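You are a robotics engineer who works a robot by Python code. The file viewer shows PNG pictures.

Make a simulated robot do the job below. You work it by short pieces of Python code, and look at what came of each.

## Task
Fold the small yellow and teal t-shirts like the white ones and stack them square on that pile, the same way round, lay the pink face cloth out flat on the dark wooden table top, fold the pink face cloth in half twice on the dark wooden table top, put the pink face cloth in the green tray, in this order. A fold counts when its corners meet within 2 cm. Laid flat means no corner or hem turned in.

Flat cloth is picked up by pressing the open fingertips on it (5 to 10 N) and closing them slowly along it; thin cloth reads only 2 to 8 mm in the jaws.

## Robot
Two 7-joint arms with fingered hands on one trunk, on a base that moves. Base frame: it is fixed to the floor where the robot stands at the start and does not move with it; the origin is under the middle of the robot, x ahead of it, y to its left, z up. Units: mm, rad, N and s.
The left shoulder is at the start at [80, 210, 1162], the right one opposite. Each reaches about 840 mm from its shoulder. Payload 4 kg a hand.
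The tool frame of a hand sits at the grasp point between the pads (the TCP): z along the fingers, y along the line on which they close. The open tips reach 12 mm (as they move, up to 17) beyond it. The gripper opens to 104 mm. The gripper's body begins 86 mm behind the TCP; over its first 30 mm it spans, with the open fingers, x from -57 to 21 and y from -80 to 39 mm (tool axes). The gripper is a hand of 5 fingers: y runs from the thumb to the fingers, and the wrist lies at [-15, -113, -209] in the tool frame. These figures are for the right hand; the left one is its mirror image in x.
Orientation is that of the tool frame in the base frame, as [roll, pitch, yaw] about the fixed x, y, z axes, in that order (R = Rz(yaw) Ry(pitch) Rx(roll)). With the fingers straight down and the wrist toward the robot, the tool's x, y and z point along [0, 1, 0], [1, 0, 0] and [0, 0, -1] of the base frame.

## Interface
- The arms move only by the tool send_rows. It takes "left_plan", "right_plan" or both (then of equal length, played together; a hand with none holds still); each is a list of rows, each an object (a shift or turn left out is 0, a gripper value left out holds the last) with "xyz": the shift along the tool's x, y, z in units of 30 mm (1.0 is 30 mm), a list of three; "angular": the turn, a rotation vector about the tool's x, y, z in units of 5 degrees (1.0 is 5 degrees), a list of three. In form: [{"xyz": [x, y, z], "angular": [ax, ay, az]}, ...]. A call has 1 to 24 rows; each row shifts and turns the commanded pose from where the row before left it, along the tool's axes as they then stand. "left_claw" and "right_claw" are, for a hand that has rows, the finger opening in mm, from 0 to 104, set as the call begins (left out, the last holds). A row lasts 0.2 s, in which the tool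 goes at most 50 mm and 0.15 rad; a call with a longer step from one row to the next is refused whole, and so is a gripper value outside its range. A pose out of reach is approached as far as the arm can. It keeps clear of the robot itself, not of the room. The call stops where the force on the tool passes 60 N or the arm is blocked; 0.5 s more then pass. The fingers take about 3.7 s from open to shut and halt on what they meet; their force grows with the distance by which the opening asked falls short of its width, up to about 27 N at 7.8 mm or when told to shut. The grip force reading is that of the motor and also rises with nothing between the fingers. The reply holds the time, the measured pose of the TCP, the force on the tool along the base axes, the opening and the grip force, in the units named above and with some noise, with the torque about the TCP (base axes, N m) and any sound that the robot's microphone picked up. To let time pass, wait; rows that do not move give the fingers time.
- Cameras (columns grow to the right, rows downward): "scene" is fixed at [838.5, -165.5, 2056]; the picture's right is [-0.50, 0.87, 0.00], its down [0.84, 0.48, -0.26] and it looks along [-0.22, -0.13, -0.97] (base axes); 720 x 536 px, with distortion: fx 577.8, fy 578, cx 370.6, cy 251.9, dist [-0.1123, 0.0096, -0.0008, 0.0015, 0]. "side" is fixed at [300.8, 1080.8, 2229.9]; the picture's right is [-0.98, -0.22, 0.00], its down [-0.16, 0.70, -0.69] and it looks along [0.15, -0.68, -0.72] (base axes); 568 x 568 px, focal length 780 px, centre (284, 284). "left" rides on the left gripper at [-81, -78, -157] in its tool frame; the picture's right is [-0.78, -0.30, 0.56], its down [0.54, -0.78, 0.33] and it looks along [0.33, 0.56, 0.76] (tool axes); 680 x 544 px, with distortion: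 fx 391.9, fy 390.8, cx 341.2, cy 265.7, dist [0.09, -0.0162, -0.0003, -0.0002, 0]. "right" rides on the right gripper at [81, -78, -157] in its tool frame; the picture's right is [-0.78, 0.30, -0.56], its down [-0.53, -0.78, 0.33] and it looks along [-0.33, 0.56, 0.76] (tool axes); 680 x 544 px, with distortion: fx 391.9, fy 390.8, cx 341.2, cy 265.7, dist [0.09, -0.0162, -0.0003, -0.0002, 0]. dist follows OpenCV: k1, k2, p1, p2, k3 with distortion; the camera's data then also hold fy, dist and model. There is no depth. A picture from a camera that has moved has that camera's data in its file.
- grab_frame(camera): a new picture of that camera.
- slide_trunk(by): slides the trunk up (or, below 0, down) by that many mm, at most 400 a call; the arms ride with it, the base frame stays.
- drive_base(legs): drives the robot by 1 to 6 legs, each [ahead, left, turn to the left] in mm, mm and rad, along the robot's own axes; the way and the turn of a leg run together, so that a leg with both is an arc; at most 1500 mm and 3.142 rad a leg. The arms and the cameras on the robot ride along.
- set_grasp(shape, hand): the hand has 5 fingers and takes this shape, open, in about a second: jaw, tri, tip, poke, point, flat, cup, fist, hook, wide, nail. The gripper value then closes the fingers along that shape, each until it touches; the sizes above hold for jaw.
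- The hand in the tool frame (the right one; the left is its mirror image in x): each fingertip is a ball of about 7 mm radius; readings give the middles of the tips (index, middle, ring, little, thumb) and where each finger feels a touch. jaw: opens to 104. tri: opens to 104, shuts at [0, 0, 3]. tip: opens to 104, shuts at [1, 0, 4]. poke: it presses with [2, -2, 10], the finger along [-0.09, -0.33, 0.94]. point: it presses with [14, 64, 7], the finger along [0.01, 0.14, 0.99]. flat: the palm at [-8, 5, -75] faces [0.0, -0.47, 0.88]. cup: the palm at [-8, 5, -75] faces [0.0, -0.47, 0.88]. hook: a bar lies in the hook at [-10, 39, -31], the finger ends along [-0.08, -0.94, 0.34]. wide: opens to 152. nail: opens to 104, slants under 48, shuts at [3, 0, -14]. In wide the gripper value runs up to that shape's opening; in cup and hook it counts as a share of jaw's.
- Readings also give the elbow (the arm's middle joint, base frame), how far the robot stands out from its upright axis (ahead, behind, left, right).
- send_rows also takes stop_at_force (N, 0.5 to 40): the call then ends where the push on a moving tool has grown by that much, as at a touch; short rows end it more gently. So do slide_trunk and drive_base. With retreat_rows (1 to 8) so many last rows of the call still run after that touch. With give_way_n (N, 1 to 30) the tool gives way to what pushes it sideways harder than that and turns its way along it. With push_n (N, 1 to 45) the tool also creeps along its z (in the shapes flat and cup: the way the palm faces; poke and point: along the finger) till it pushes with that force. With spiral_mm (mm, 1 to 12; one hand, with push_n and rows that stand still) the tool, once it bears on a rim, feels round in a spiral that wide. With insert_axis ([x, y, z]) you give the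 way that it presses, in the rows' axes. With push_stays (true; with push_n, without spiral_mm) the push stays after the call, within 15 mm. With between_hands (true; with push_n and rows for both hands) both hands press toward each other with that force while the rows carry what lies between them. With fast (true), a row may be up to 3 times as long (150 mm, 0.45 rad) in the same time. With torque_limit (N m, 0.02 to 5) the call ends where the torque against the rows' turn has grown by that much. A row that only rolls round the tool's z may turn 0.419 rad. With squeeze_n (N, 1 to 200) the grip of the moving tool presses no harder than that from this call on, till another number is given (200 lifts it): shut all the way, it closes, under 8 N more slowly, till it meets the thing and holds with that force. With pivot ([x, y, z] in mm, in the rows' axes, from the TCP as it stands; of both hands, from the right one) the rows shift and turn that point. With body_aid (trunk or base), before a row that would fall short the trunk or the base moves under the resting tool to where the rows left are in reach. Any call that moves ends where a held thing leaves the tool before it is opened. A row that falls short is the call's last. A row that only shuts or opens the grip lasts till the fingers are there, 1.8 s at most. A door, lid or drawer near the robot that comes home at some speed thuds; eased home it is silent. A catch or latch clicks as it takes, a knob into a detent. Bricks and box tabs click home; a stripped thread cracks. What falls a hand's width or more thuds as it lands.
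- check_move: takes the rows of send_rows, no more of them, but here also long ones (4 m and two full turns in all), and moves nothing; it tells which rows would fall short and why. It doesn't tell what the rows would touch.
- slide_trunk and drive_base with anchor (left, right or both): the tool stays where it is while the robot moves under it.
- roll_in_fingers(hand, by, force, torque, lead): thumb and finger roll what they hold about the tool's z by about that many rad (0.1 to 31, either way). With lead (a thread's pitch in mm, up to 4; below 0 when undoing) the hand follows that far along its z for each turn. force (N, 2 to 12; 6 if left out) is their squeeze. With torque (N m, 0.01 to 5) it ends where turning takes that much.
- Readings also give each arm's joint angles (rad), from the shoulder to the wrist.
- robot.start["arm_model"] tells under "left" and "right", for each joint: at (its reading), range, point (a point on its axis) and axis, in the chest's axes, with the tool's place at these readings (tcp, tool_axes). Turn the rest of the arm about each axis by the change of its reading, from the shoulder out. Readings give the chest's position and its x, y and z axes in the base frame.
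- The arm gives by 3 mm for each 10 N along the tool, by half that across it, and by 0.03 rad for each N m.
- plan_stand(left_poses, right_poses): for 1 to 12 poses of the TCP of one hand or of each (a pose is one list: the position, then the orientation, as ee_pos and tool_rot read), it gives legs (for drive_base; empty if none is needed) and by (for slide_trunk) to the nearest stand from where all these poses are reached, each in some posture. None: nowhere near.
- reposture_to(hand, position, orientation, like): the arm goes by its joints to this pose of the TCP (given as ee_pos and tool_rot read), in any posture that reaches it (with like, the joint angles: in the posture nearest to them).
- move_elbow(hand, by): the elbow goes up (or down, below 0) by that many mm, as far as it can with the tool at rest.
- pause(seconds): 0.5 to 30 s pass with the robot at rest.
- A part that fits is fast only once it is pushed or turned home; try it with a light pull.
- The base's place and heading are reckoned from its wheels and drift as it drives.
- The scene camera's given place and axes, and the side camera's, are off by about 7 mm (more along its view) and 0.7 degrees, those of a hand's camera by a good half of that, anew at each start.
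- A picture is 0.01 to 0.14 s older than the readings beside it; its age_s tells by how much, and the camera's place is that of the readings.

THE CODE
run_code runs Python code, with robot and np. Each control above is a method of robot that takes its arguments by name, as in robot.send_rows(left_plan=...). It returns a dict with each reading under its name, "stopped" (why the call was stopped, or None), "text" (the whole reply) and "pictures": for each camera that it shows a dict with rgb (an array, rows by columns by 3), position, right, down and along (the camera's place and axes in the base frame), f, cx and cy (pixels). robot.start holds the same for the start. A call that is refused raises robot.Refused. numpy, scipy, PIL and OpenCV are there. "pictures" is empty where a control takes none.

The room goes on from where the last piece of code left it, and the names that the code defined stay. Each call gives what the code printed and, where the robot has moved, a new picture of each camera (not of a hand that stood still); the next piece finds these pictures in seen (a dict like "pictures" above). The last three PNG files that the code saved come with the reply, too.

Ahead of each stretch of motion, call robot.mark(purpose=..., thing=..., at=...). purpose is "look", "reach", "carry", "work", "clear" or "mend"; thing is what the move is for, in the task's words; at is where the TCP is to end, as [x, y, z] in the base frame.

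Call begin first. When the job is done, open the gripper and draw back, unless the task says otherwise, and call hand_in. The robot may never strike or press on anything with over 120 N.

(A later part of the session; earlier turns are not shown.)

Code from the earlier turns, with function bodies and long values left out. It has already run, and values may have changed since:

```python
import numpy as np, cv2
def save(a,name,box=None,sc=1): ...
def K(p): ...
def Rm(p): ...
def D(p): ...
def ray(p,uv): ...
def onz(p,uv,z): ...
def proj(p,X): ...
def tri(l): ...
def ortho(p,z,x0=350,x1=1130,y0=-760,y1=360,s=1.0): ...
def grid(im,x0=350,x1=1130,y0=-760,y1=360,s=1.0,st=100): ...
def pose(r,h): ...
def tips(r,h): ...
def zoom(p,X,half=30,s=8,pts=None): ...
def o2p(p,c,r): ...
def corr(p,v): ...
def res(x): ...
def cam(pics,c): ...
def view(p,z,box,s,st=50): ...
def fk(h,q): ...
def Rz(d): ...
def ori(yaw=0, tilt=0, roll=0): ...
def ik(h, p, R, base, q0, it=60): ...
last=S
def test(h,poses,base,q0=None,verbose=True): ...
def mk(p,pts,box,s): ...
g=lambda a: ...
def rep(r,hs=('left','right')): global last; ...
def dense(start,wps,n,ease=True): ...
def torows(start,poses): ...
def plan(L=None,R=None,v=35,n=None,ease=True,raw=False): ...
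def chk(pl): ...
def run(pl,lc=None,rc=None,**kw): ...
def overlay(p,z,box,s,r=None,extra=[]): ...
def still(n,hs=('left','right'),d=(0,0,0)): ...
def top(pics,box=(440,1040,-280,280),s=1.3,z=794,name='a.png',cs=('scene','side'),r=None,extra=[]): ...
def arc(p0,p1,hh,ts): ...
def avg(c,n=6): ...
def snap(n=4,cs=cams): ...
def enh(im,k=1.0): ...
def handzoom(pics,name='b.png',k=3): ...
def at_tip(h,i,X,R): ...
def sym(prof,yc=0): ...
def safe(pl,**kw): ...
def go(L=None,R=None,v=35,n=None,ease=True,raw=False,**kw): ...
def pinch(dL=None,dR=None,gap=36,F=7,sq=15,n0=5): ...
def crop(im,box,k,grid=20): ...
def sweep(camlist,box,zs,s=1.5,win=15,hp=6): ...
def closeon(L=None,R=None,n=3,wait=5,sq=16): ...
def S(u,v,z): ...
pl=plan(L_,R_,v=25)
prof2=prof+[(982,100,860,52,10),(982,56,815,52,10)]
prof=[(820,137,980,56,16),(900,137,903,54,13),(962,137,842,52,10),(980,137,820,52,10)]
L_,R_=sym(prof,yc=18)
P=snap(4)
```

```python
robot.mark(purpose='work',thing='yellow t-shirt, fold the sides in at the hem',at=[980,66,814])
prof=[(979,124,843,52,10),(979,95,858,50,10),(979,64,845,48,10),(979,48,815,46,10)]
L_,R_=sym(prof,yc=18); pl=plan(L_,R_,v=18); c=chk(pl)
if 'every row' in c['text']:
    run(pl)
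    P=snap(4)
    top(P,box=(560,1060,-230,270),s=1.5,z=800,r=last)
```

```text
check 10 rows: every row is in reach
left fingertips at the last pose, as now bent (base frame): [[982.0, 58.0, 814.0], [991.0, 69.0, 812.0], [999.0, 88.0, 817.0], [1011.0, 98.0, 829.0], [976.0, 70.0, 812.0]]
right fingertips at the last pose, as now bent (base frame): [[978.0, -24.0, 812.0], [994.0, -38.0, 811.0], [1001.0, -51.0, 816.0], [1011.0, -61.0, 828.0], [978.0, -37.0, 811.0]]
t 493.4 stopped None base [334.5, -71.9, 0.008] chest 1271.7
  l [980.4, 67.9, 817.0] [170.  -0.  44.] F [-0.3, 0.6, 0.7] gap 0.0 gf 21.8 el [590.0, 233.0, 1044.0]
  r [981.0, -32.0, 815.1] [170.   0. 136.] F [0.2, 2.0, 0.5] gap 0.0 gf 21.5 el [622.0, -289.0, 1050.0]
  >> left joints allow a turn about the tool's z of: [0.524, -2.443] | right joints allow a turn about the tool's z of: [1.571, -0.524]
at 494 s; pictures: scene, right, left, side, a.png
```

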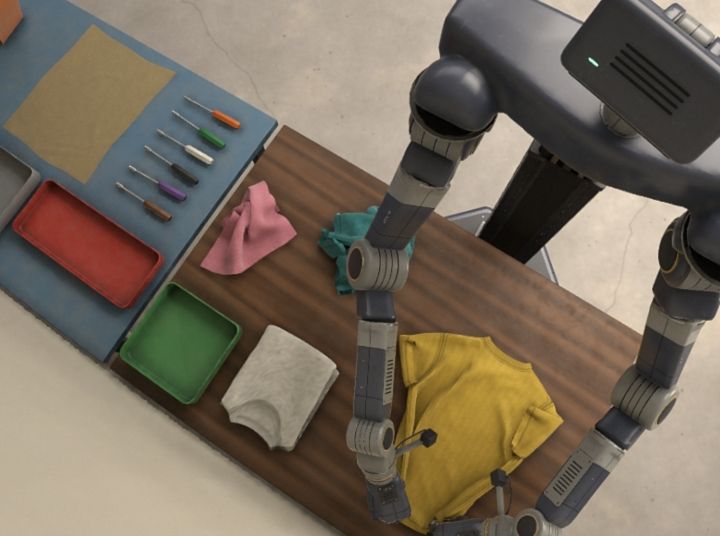

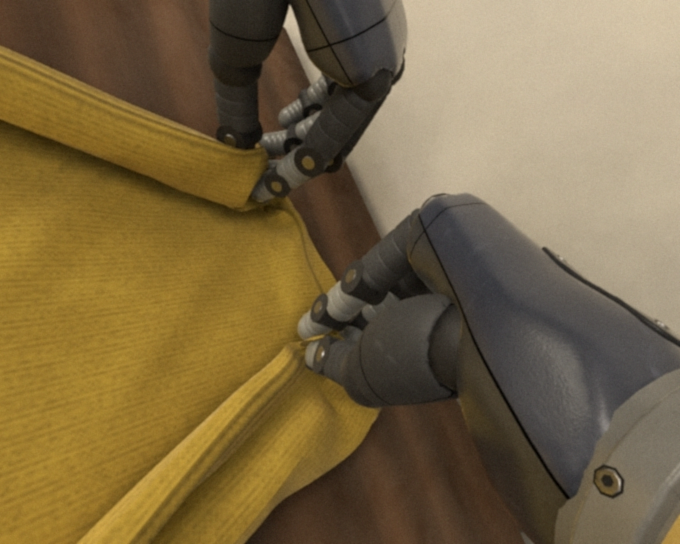

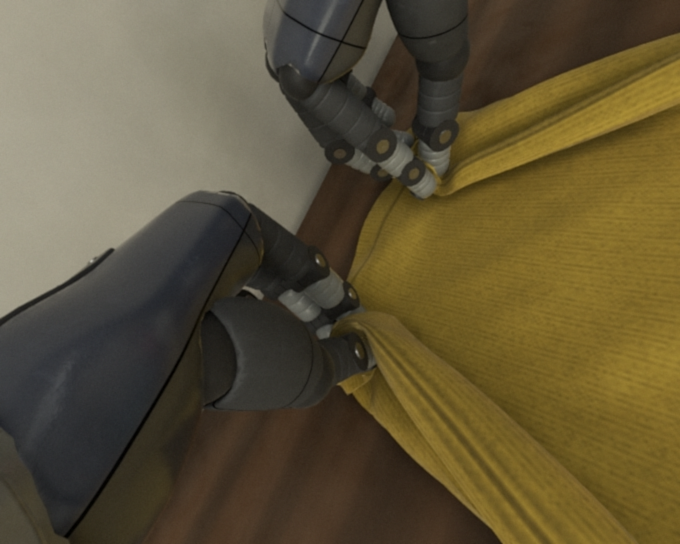

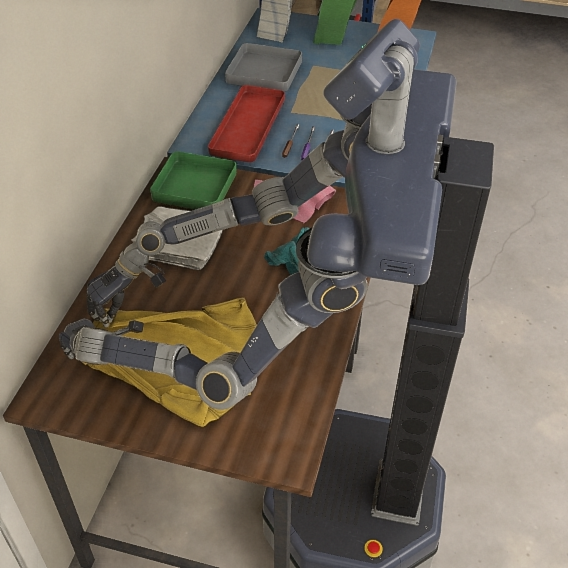

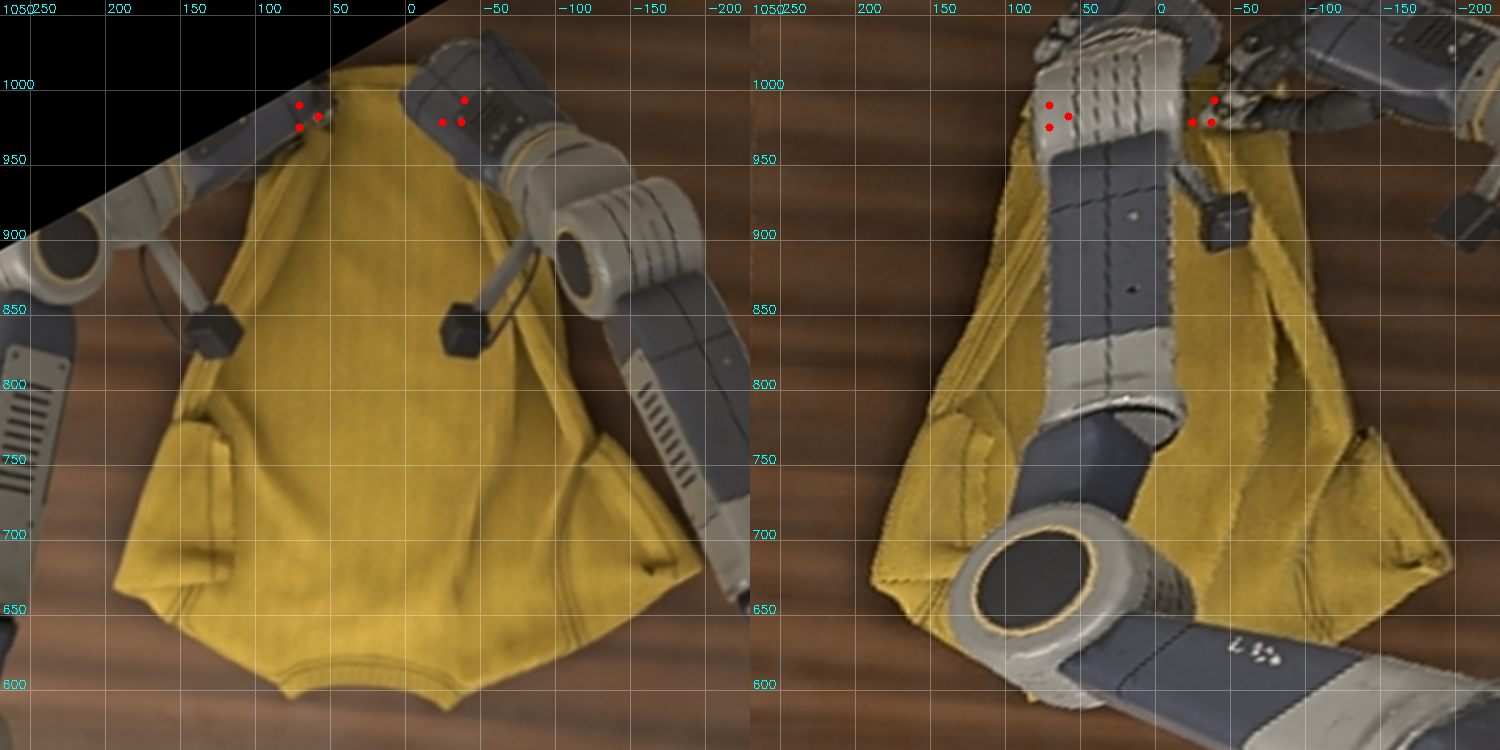

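```python
top(P,box=(820,1060,-130,150),s=2.7,z=800,r=last,cs=('left','right'))
save(np.hstack([crop(P['left']['rgb'],(300,60,620,480),2.2),crop(P['right']['rgb'],(100,80,420,500),2.2)]),'b.png')
```

```text
at 494 s; pictures: a.png, b.png
```

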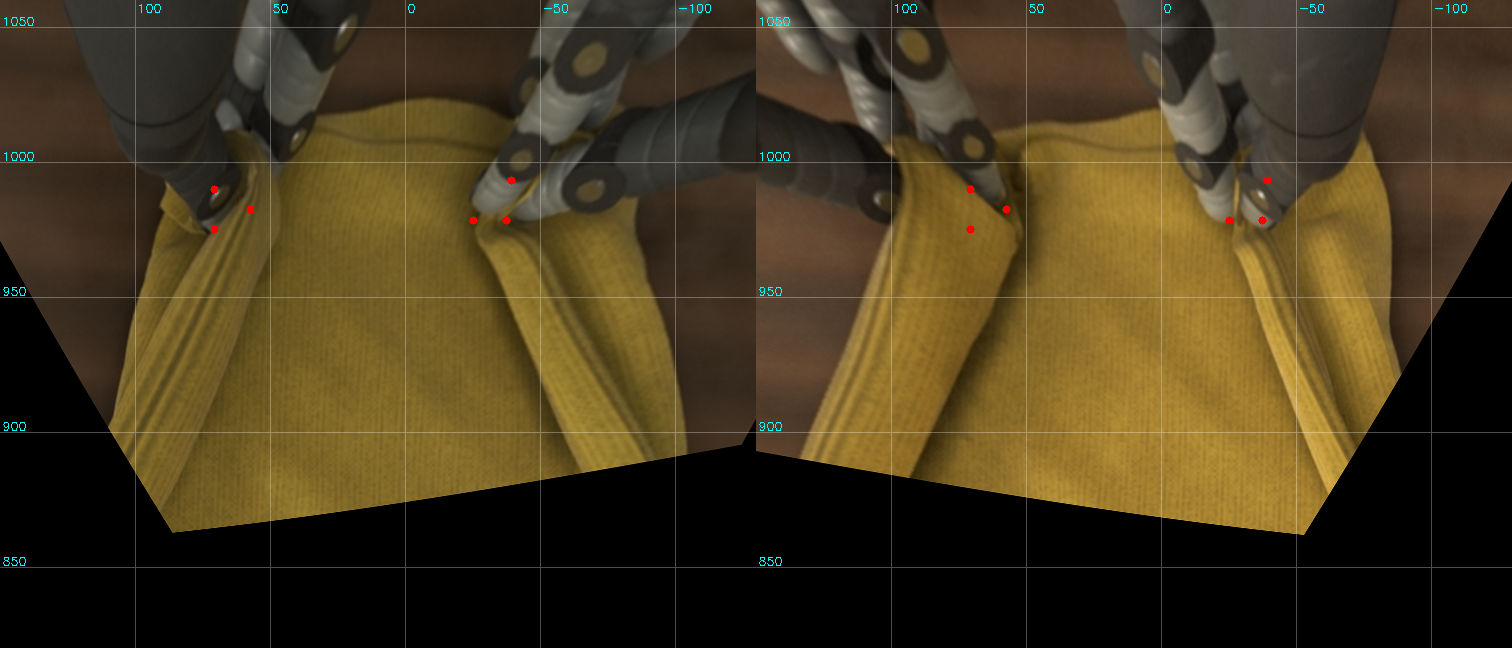

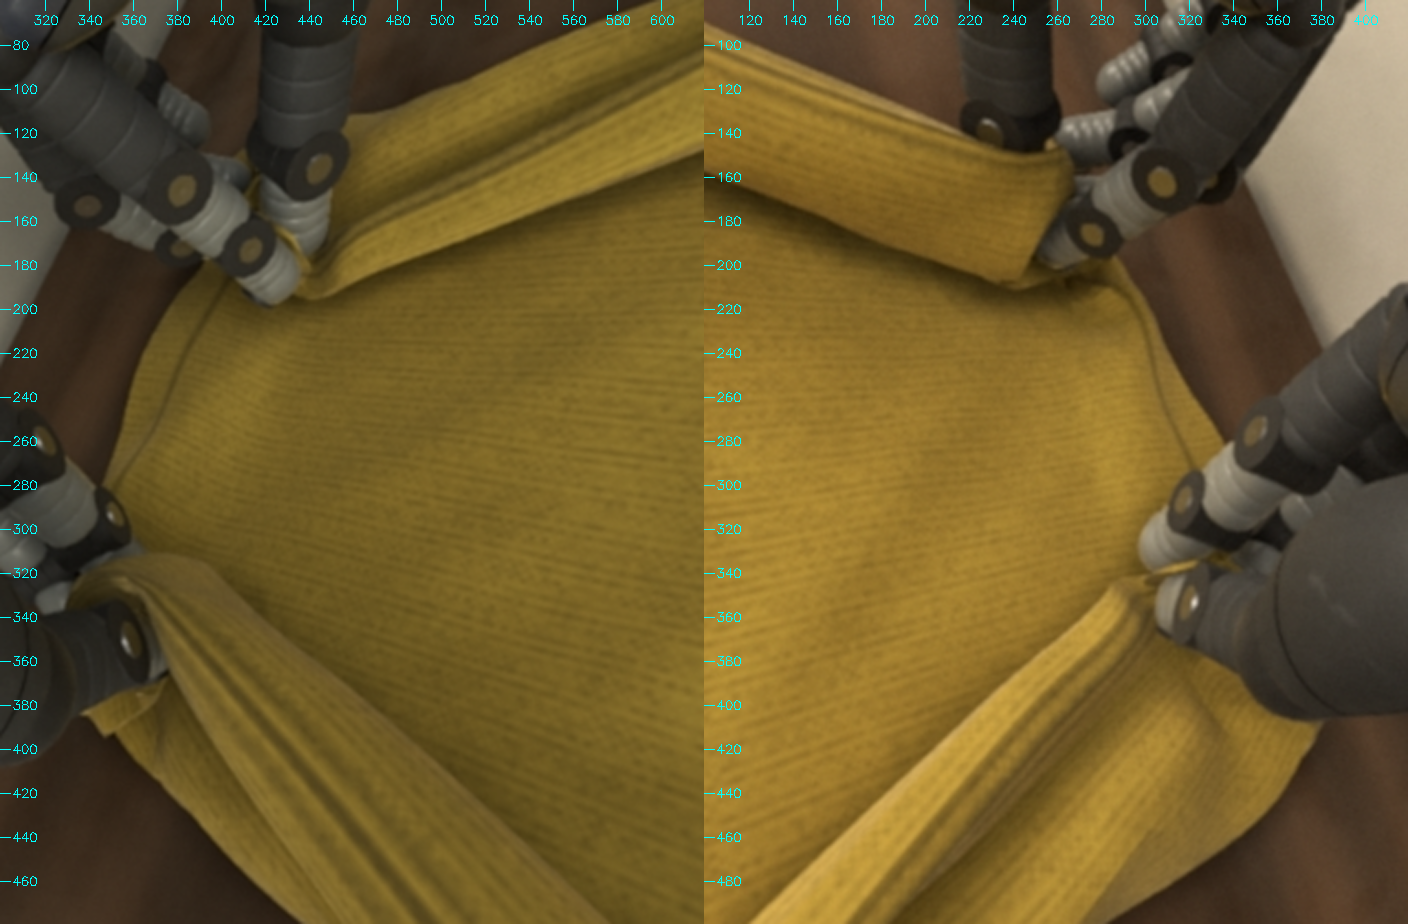

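```python
robot.mark(purpose='clear',thing='yellow t-shirt hem',at=[760,170,900])
pL,RL=pose(last,'left'); pR,RR=pose(last,'right')
pl=plan([(pL+[0,-5,0],None)],[(pR+[0,2,0],None)],n=3)
for k in pl: pl[k]+=[{'xyz':[0,0,0]}]*2
run(pl,lc=40,rc=40)
go([(pL+[-3,0,45],None),([900,130,905],ori(-65,8)),([760,185,900],ori(-80,5))],[(pR+[-3,0,45],None),([900,-120,905],ori(65,8)),([760,-215,900],ori(80,5))],v=40)
P=snap(5)
top(P,box=(540,1060,-250,270),s=1.5,z=800,r=last)
```

```text
t 495.0 stopped None base [334.5, -71.9, 0.008] chest 1271.6
  l [980.6, 62.9, 816.2] [170.  -0.  44.] F [-0.1, 1.5, 0.2] gap 40.8 gf 0.0 el [590.0, 232.0, 1044.0]
  r [981.5, -29.7, 814.9] [170.   0. 136.] F [-0.7, 1.9, -1.3] gap 39.0 gf 0.1 el [623.0, -287.0, 1050.0]
  >> left_mean force: [-0.15, 1.85, 0.56] | right_mean force: [-0.38, 2.12, -1.03] | left joints allow a turn about the tool's z of: [0.524, -2.443] | right joints allow a turn about the tool's z of: [1.571, -0.524]
t 498.3 stopped None base [334.5, -71.9, 0.008] chest 1271.4
  l [760.4, 184.8, 900.2] [175.  -0.  10.] F [0.0, -0.1, -0.5] gap 40.8 gf 0.2 el [461.0, 294.0, 1017.0]
  r [759.8, -214.4, 901.7] [175.  -0. 170.] F [-0.5, 1.3, -0.7] gap 39.0 gf 0.0 el [472.0, -368.0, 989.0]
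  >> left joints allow a turn about the tool's z of: [2.269, -2.618] | right joints allow a turn about the tool's z of: [2.443, -2.618]
at 498 s; pictures: scene, right, left, side, a.png
```

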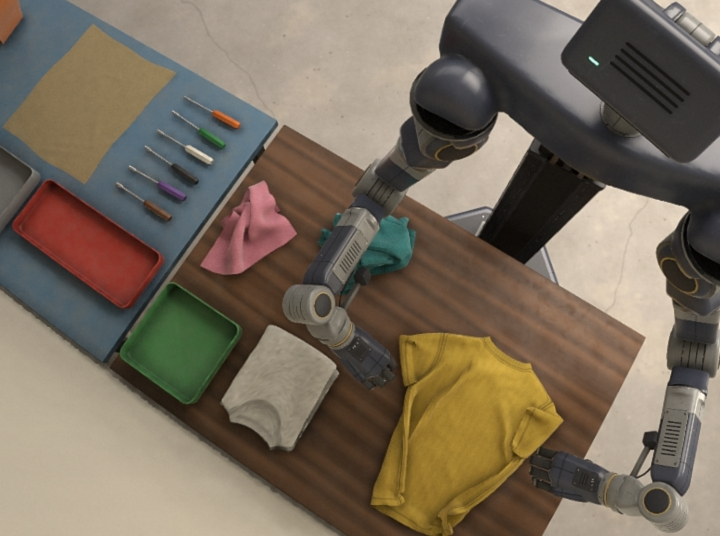

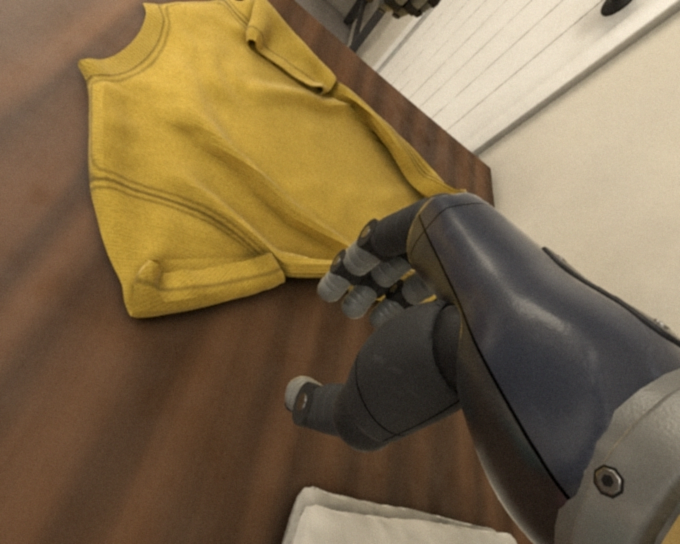

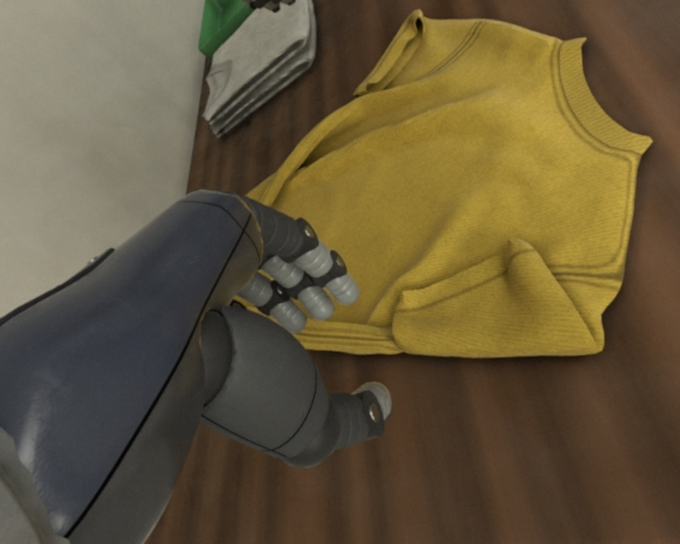

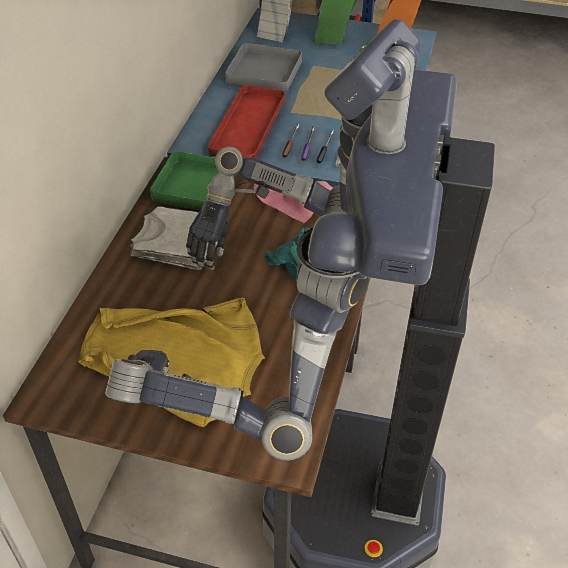

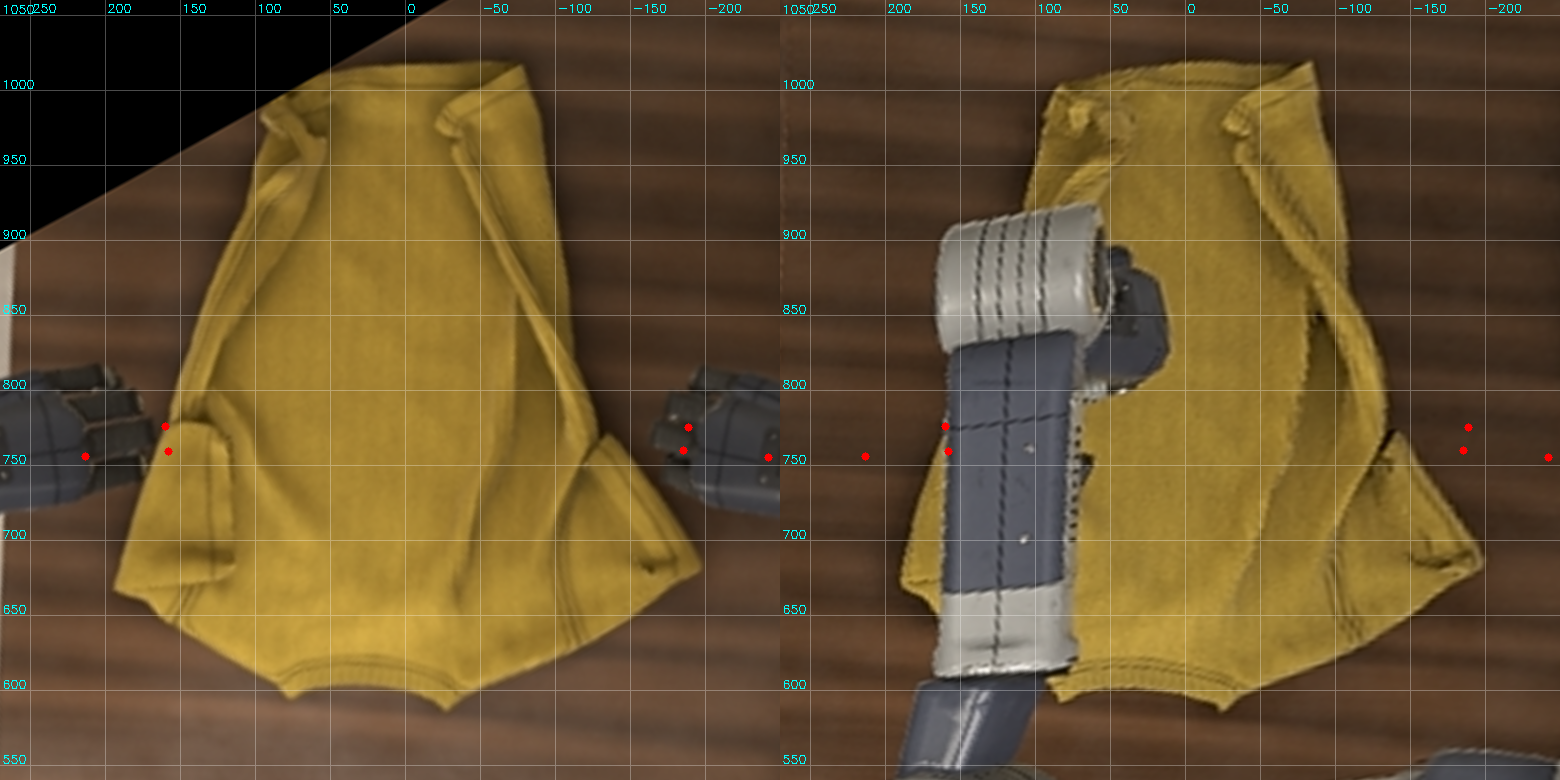

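```python
save(np.hstack([crop(P['left']['rgb'],(380,210,640,380),3),crop(P['right']['rgb'],(90,170,350,340),3)]),'a.png')
save(np.hstack([crop(P['right']['rgb'],(200,0,360,110),5),crop(P['left']['rgb'],(340,0,500,110),5)]),'b.png')
save(np.hstack([crop(P['scene']['rgb'],(500,385,580,465),9,10),crop(P['scene']['rgb'],(385,320,465,400),9,10)]),'c.png')
```

```text
at 498 s; pictures: a.png, b.png, c.png
```

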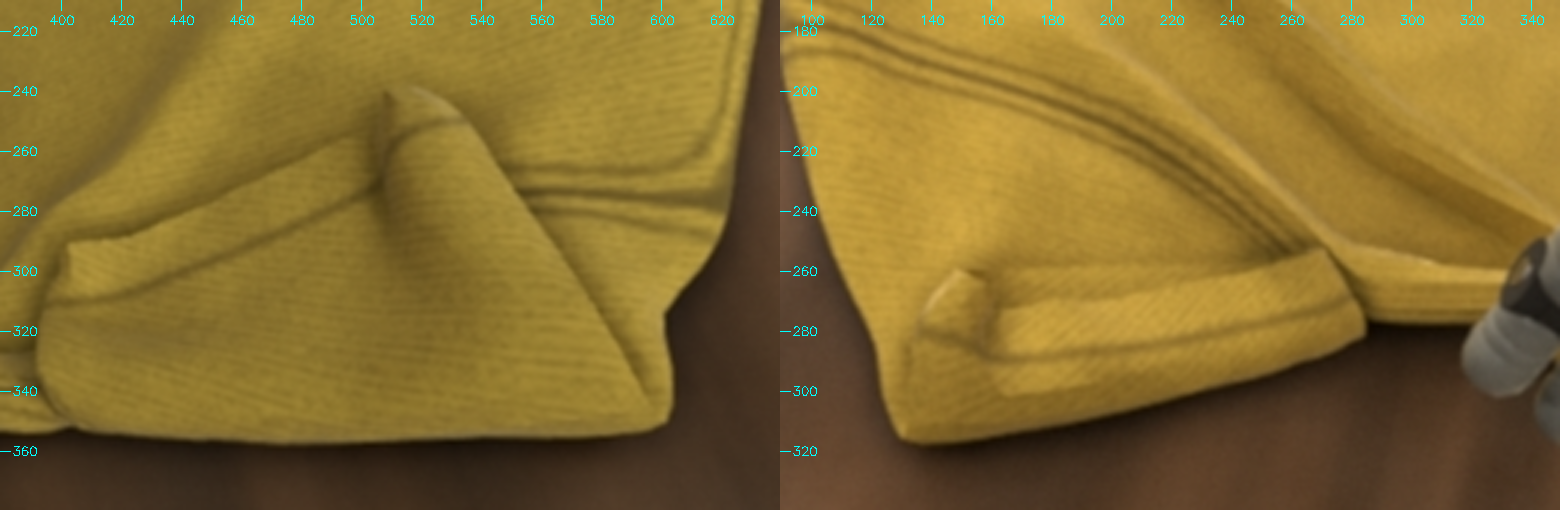

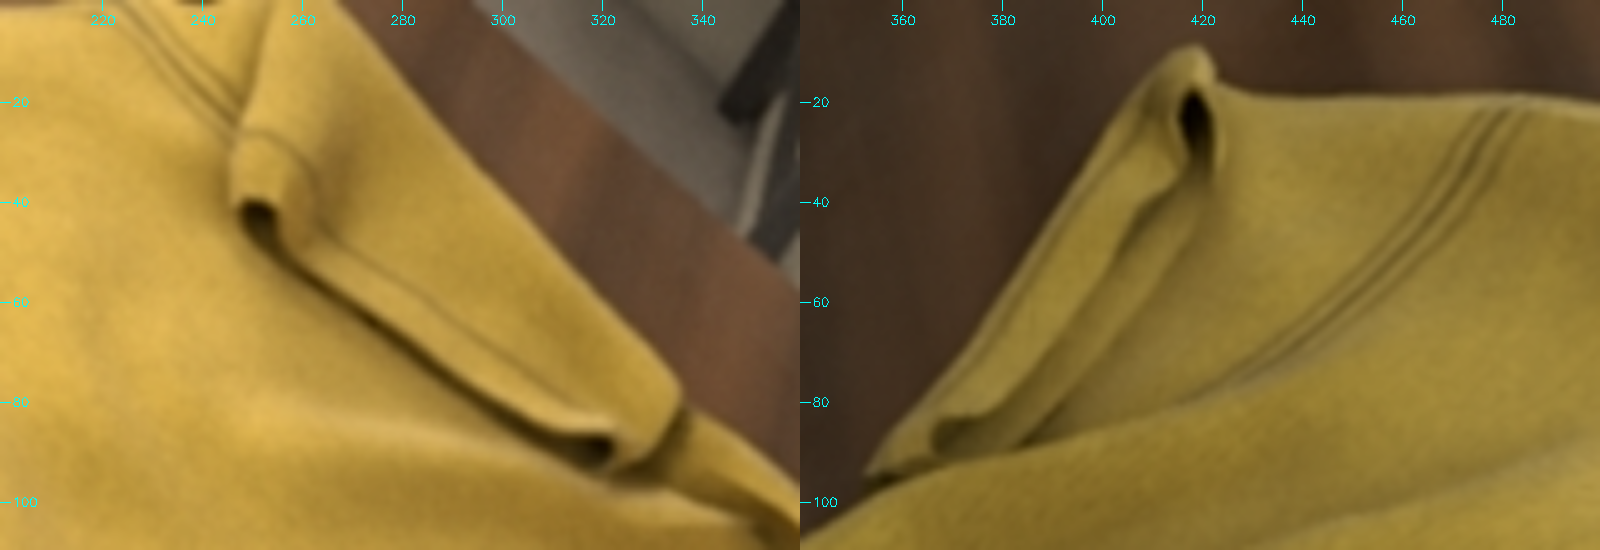

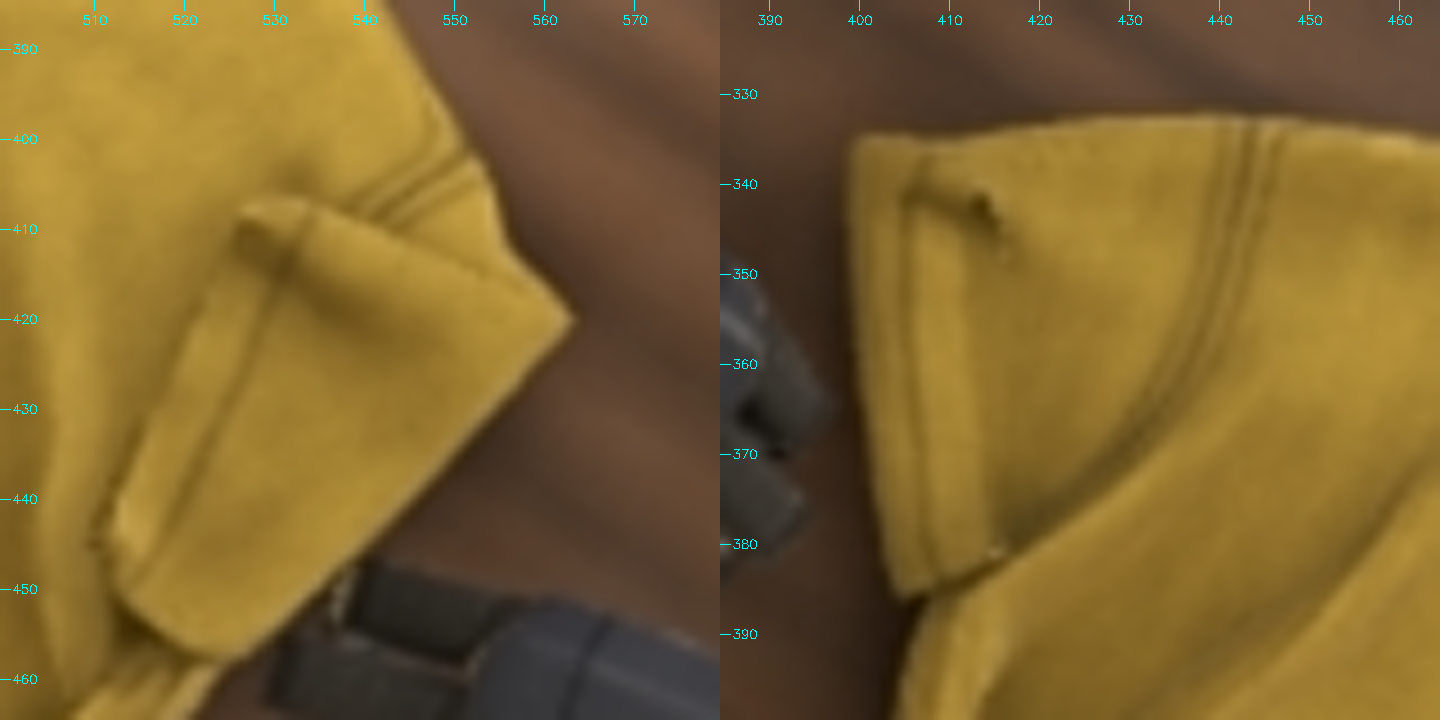

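```python
cl,cr,cs_=cam(P,'left'),cam(P,'right'),cam(P,'scene')
print('L tip top',tri([(cl,(517,239)),(cr,(251,39)),(cs_,(526.5,408))]))
print('L stitch top',tri([(cl,(524,250)),(cr,(252,26)),(cs_,(534,409.5))]))
print('L stitch valley',tri([(cl,(506,272)),(cr,(264,45)),(cs_,(531,417))]))
print('L lower tip',tri([(cl,(402,290)),(cr,(322,85)),(cs_,(512,444))]))
print('L fold',tri([(cl,(600,350)),(cs_,(563,420))]))
print('R tip top',tri([(cr,(149,259)),(cl,(419,16)),(cs_,(413,341))]))
print('R stitch top',tri([(cr,(140,281)),(cl,(418,9)),(cs_,(405.5,340))]))
print('R lower',tri([(cr,(271,252)),(cl,(365,85)),(cs_,(415,381))]))
print('R fold',tri([(cr,(131,315)),(cs_,(399.5,335))]))
print('collar',tri([(cr,(80,62)),(cl,(585,38))]),tri([(cr,(145,3)),(cl,(652,140))]))
print('shoulder seams',tri([(cr,(91,182)),(cl,(481,21)),(cs_,(443,333))]),tri([(cl,(621,276)),(cs_,(551.5,401.5))]))
```

```text
L tip top (array([682.4, 113.3, 806.8]), [0.8, 1.6, 2.1])
L stitch top (array([679.2, 126.5, 812.1]), [1.4, 2.0, 0.6])
L stitch valley (array([695.6, 130.4, 801. ]), [0.6, 0.5, 0.1])
L lower tip (array([764.9, 118.3, 811.4]), [0.5, 0.9, 0.5])
L fold (array([668.6, 193. , 803.6]), [0.7, 0.7])
R tip top (array([ 679.9, -165. ,  814.8]), [2.3, 1.7, 1.2])
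R stitch top (array([ 681.6, -179.9,  812.4]), [3.2, 1.6, 4.7])
R lower (array([ 752.1, -121.3,  816.4]), [0.7, 0.7, 0.1])
R fold (array([ 682.4, -197.7,  806.1]), [0.1, 0.1])
collar (array([587.9, -26.4, 797.1]), [0.6, 0.6]) (array([595. ,  80.1, 794.7]), [0.0, 0.0])
shoulder seams (array([ 632.7, -118.4,  799.3]), [2.6, 4.6, 2.1]) (array([643.9, 155.8, 796. ]), [0.4, 0.4])
at 498 s; pictures: none, as the robot has not moved
```

```python
robot.mark(purpose='reach',thing='yellow t-shirt sleeve tips',at=[682,122,830])
pl=plan([([705,145,875],ori(-40,2)),([682,122,832],ori(-12,0))],[([705,-190,875],ori(40,2)),([682,-173,834],ori(12,0))],v=30)
c=chk(pl)
if 'every row' in c['text']:
    run(pl,lc=28,rc=28)
    P=snap(4)
    save(np.hstack([crop(P['left']['rgb'],(270,220,520,460),3),crop(P['right']['rgb'],(160,220,410,460),3)]),'a.png')
    print(tips(last,'left').round(0),tips(last,'right').round(0))
```

```text
check 11 rows: every row is in reach
left fingertips at the last pose, as now bent (base frame): [[707.0, 111.0, 828.0], [711.0, 128.0, 828.0], [714.0, 144.0, 832.0], [720.0, 158.0, 844.0], [654.0, 129.0, 829.0]]
right fingertips at the last pose, as now bent (base frame): [[708.0, -162.0, 829.0], [711.0, -179.0, 830.0], [715.0, -195.0, 834.0], [720.0, -209.0, 846.0], [655.0, -179.0, 831.0]]
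t 503.6 stopped None base [334.5, -71.9, 0.008] chest 1271.1
  l [681.7, 122.8, 831.7] [-180.   -0.   78.] F [-1.0, 0.6, 0.6] gap 29.7 gf 0.1 el [289.0, 67.0, 1009.0]
  r [681.4, -174.2, 833.8] [-180.    0.  102.] F [1.0, -0.3, -0.9] gap 27.9 gf 0.1 el [275.0, -213.0, 1016.0]
  >> left joints allow a turn about the tool's z of: [1.571, 0.0] | right joints allow a turn about the tool's z of: [0.0, -4.363]
[[702. 112. 827.]
 [705. 129. 827.]
 [708. 145. 832.]
 [714. 159. 844.]
 [659. 128. 829.]] [[ 700. -163.  830.]
 [ 705. -180.  830.]
 [ 708. -197.  834.]
 [ 714. -212.  846.]
 [ 659. -179.  830.]]
at 504 s; pictures: scene, right, left, side, a.png
```

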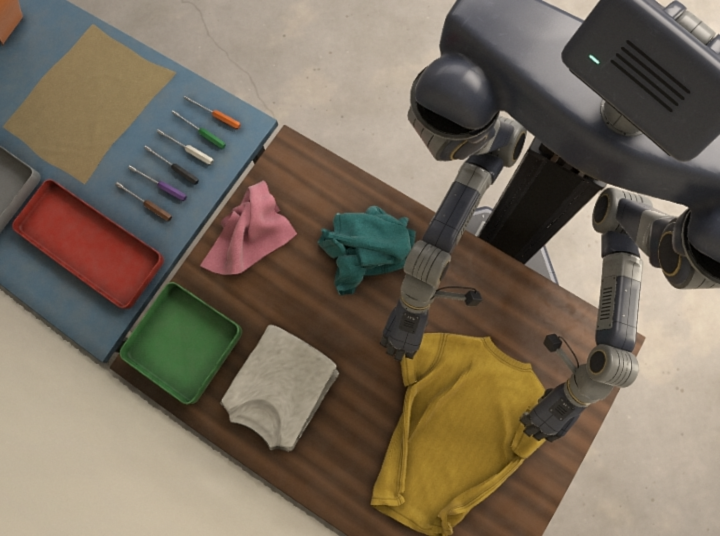

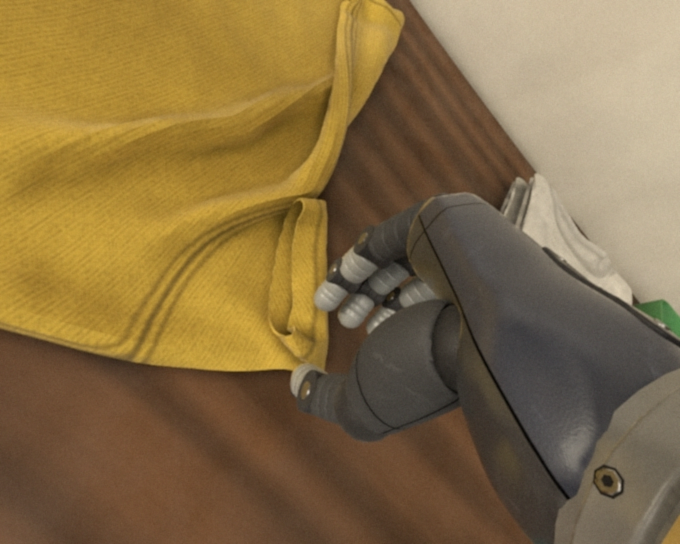

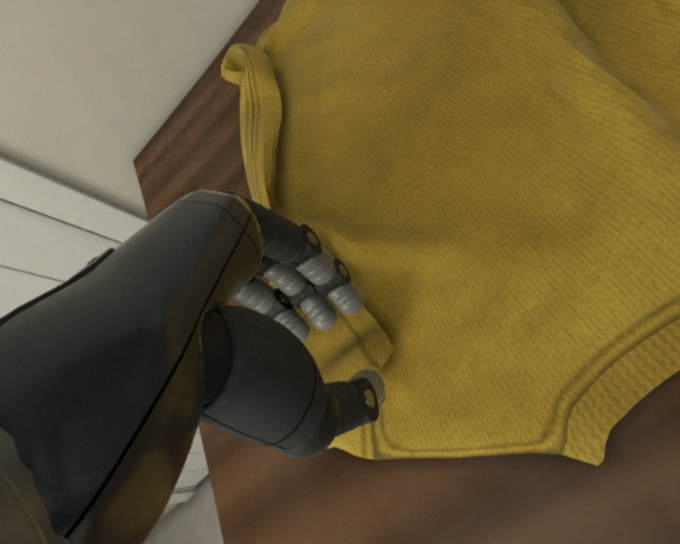

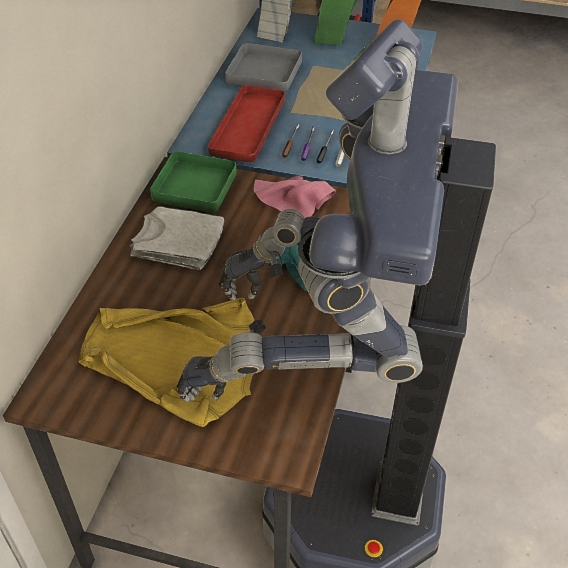

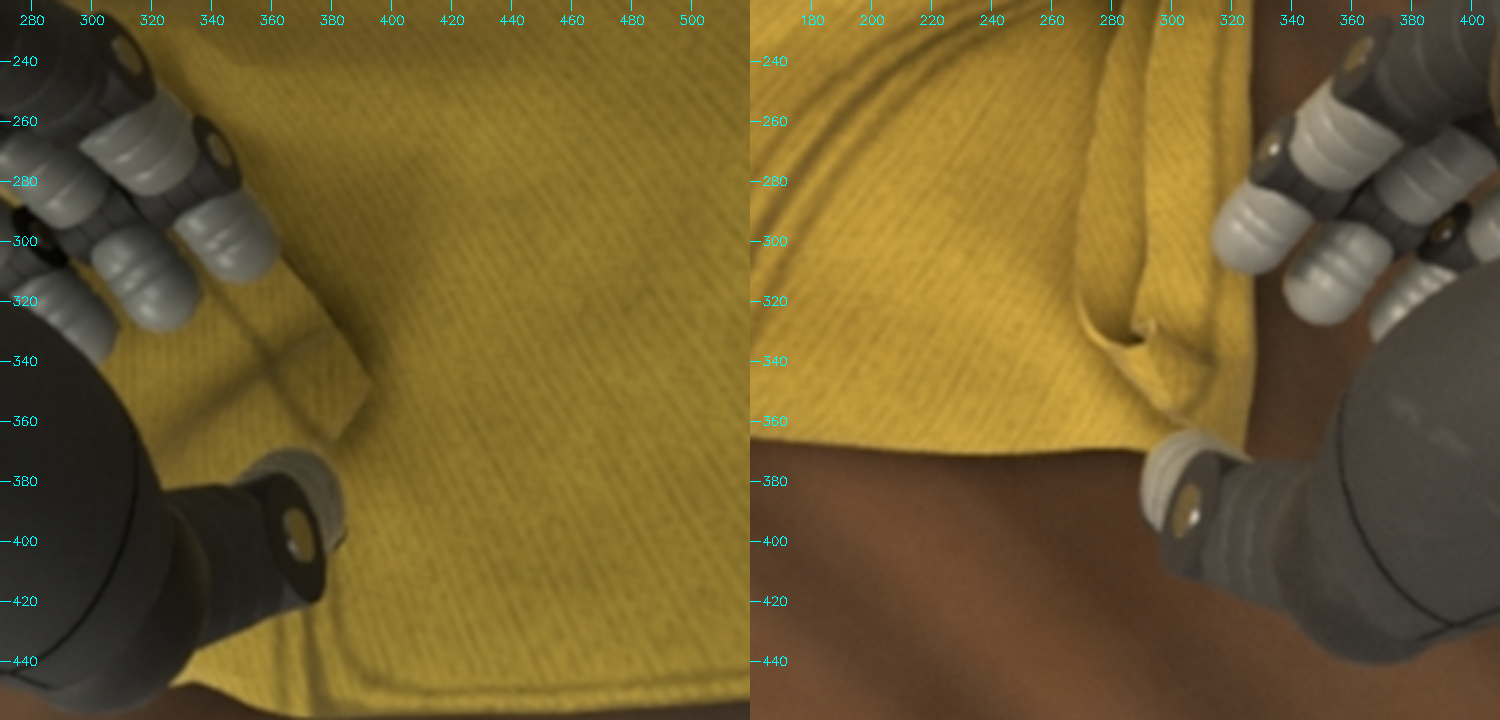

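```python
cl2,cr2=cam(P,'left'),cam(P,'right')
print('L',tri([(cl,(517,239)),(cr,(251,39)),(cl2,(393,347))]), tri([(cl,(506,272)),(cr,(264,45)),(cl2,(358,342))]))
print('R',tri([(cr,(149,259)),(cl,(419,16)),(cr2,(286,335))]))
Lw=[([682,124,810],ori(-12,0)),([688,128,865],ori(-25,0)),([698,100,915],ori(-45,0)),([702,35,905],ori(-55,0)),([702,-15,852],ori(-55,0)),([702,-27,824],ori(-55,0))]
Rw=[([682,-173,812],ori(12,0)),([688,-180,830],ori(20,0)),([695,-190,838],ori(30,0)),([698,-198,840],ori(40,0)),([698,-200,840],ori(45,0)),([698,-200,840],ori(45,0))]
chk(plan(Lw,Rw,v=25))
```

```text
L (array([679.9, 114.7, 806. ]), [2.1, 1.6, 3.4]) (array([695.4, 130.8, 800.9]), [0.9, 0.3, 0.7])
R (array([ 679.1, -163.1,  814.2]), [1.3, 2.6, 1.6])
check 21 rows: every row is in reach
left fingertips at the last pose, as now bent (base frame): [[710.0, -48.0, 821.0], [724.0, -38.0, 821.0], [737.0, -29.0, 825.0], [751.0, -22.0, 837.0], [690.0, -9.0, 822.0]]
right fingertips at the last pose, as now bent (base frame): [[709.0, -181.0, 836.0], [721.0, -193.0, 836.0], [734.0, -204.0, 840.0], [746.0, -213.0, 852.0], [683.0, -215.0, 837.0]]
at 504 s; pictures: scene, side
```

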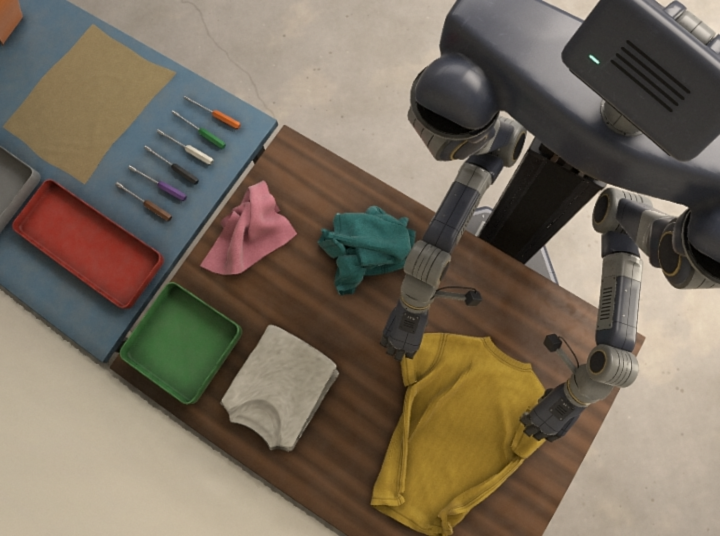

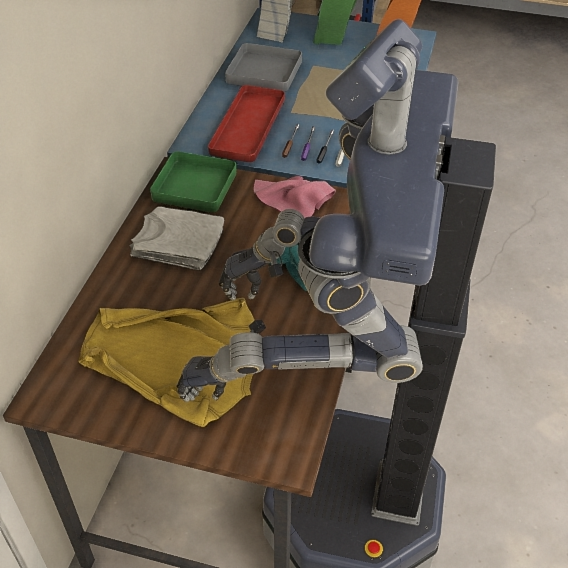

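```python
print(last['time_s'],last['left_ee_pos'],last['right_ee_pos'])
robot.mark(purpose='reach',thing='yellow t-shirt sleeve tips',at=[682,125,809])
go([([682,125,809.5],ori(-12,0))],[([682,-171,812],ori(12,0))],v=12)
print(tips(last,'left').round(0),tips(last,'right').round(0))
closeon(L=(0,0,0),R=(0,0,0),n=2,wait=4,sq=18)
go([([687,128,850],ori(-22,0))],[([688,-180,835],ori(22,0))],v=20)
P=snap(4)
print(last['left_fingertips'],last['right_fingertips'])
save(np.hstack([crop(P['left']['rgb'],(270,220,520,460),3),crop(P['right']['rgb'],(160,220,410,460),3)]),'a.png')
```

```text
503.6 [681.7, 122.8, 831.7] [681.4, -174.2, 833.8]
t 504.5 stopped None base [334.5, -71.9, 0.008] chest 1271.1
  l [681.8, 125.3, 809.8] [-180.   -0.   78.] F [0.0, -0.5, -0.2] gap 29.7 gf 0.1 el [288.0, 67.0, 1009.0]
  r [682.1, -170.3, 811.9] [-180.    0.  102.] F [0.5, 1.0, -0.8] gap 27.9 gf 0.1 el [273.0, -213.0, 1017.0]
  >> left joints allow a turn about the tool's z of: [1.745, 0.0] | right joints allow a turn about the tool's z of: [0.0, -4.363]
[[702. 115. 805.]
 [705. 131. 805.]
 [708. 147. 810.]
 [714. 161. 823.]
 [659. 130. 807.]] [[ 701. -159.  808.]
 [ 705. -177.  808.]
 [ 709. -193.  812.]
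 [ 714. -208.  824.]
 [ 660. -175.  808.]]
t 507.7 stopped None base [334.5, -71.9, 0.008] chest 1271.1
  l [681.8, 125.1, 809.9] [-180.   -0.   78.] F [0.0, 0.2, -0.4] gap 0.0 gf 18.1 el [288.0, 67.0, 1009.0]
  r [682.2, -170.3, 812.1] [180.   0. 102.] F [0.4, 0.8, 0.0] gap 0.0 gf 17.8 el [273.0, -213.0, 1017.0]
  >> left_mean force: [0.05, -0.07, -0.32] | right_mean force: [0.62, 1.16, -0.17] | left joints allow a turn about the tool's z of: [1.745, 0.0] | right joints allow a turn about the tool's z of: [0.0, -4.363]
left tips y [1.2, 1.5, 0.7, 2.0, -9.3]
right tips y [4.4, 3.9, 0.5, 1.8, -9.0]
t 508.9 stopped None base [334.5, -71.9, 0.008] chest 1271.1
  l [687.2, 128.3, 849.9] [180.   0.  68.] F [-0.9, 0.3, -2.2] gap 0.0 gf 18.6 el [310.0, 84.0, 996.0]
  r [688.2, -180.1, 834.7] [180.   0. 112.] F [0.1, 2.2, -0.5] gap 0.0 gf 18.1 el [288.0, -231.0, 1005.0]
  >> left joints allow a turn about the tool's z of: [1.222, -0.349] | right joints allow a turn about the tool's z of: [0.175, -4.189]
[[-6.9, 1.2, 4.1], [11.5, 1.5, 4.5], [27.6, 0.7, 0.5], [42.6, 2.0, -13.2], [0.7, -9.3, 3.8]] [[5.9, 4.3, 4.6], [-10.9, 1.9, 4.3], [-26.6, 0.5, 0.0], [-43.7, 1.8, -11.8], [1.9, -8.3, 4.4]]
at 509 s; pictures: scene, right, left, side, a.png
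```

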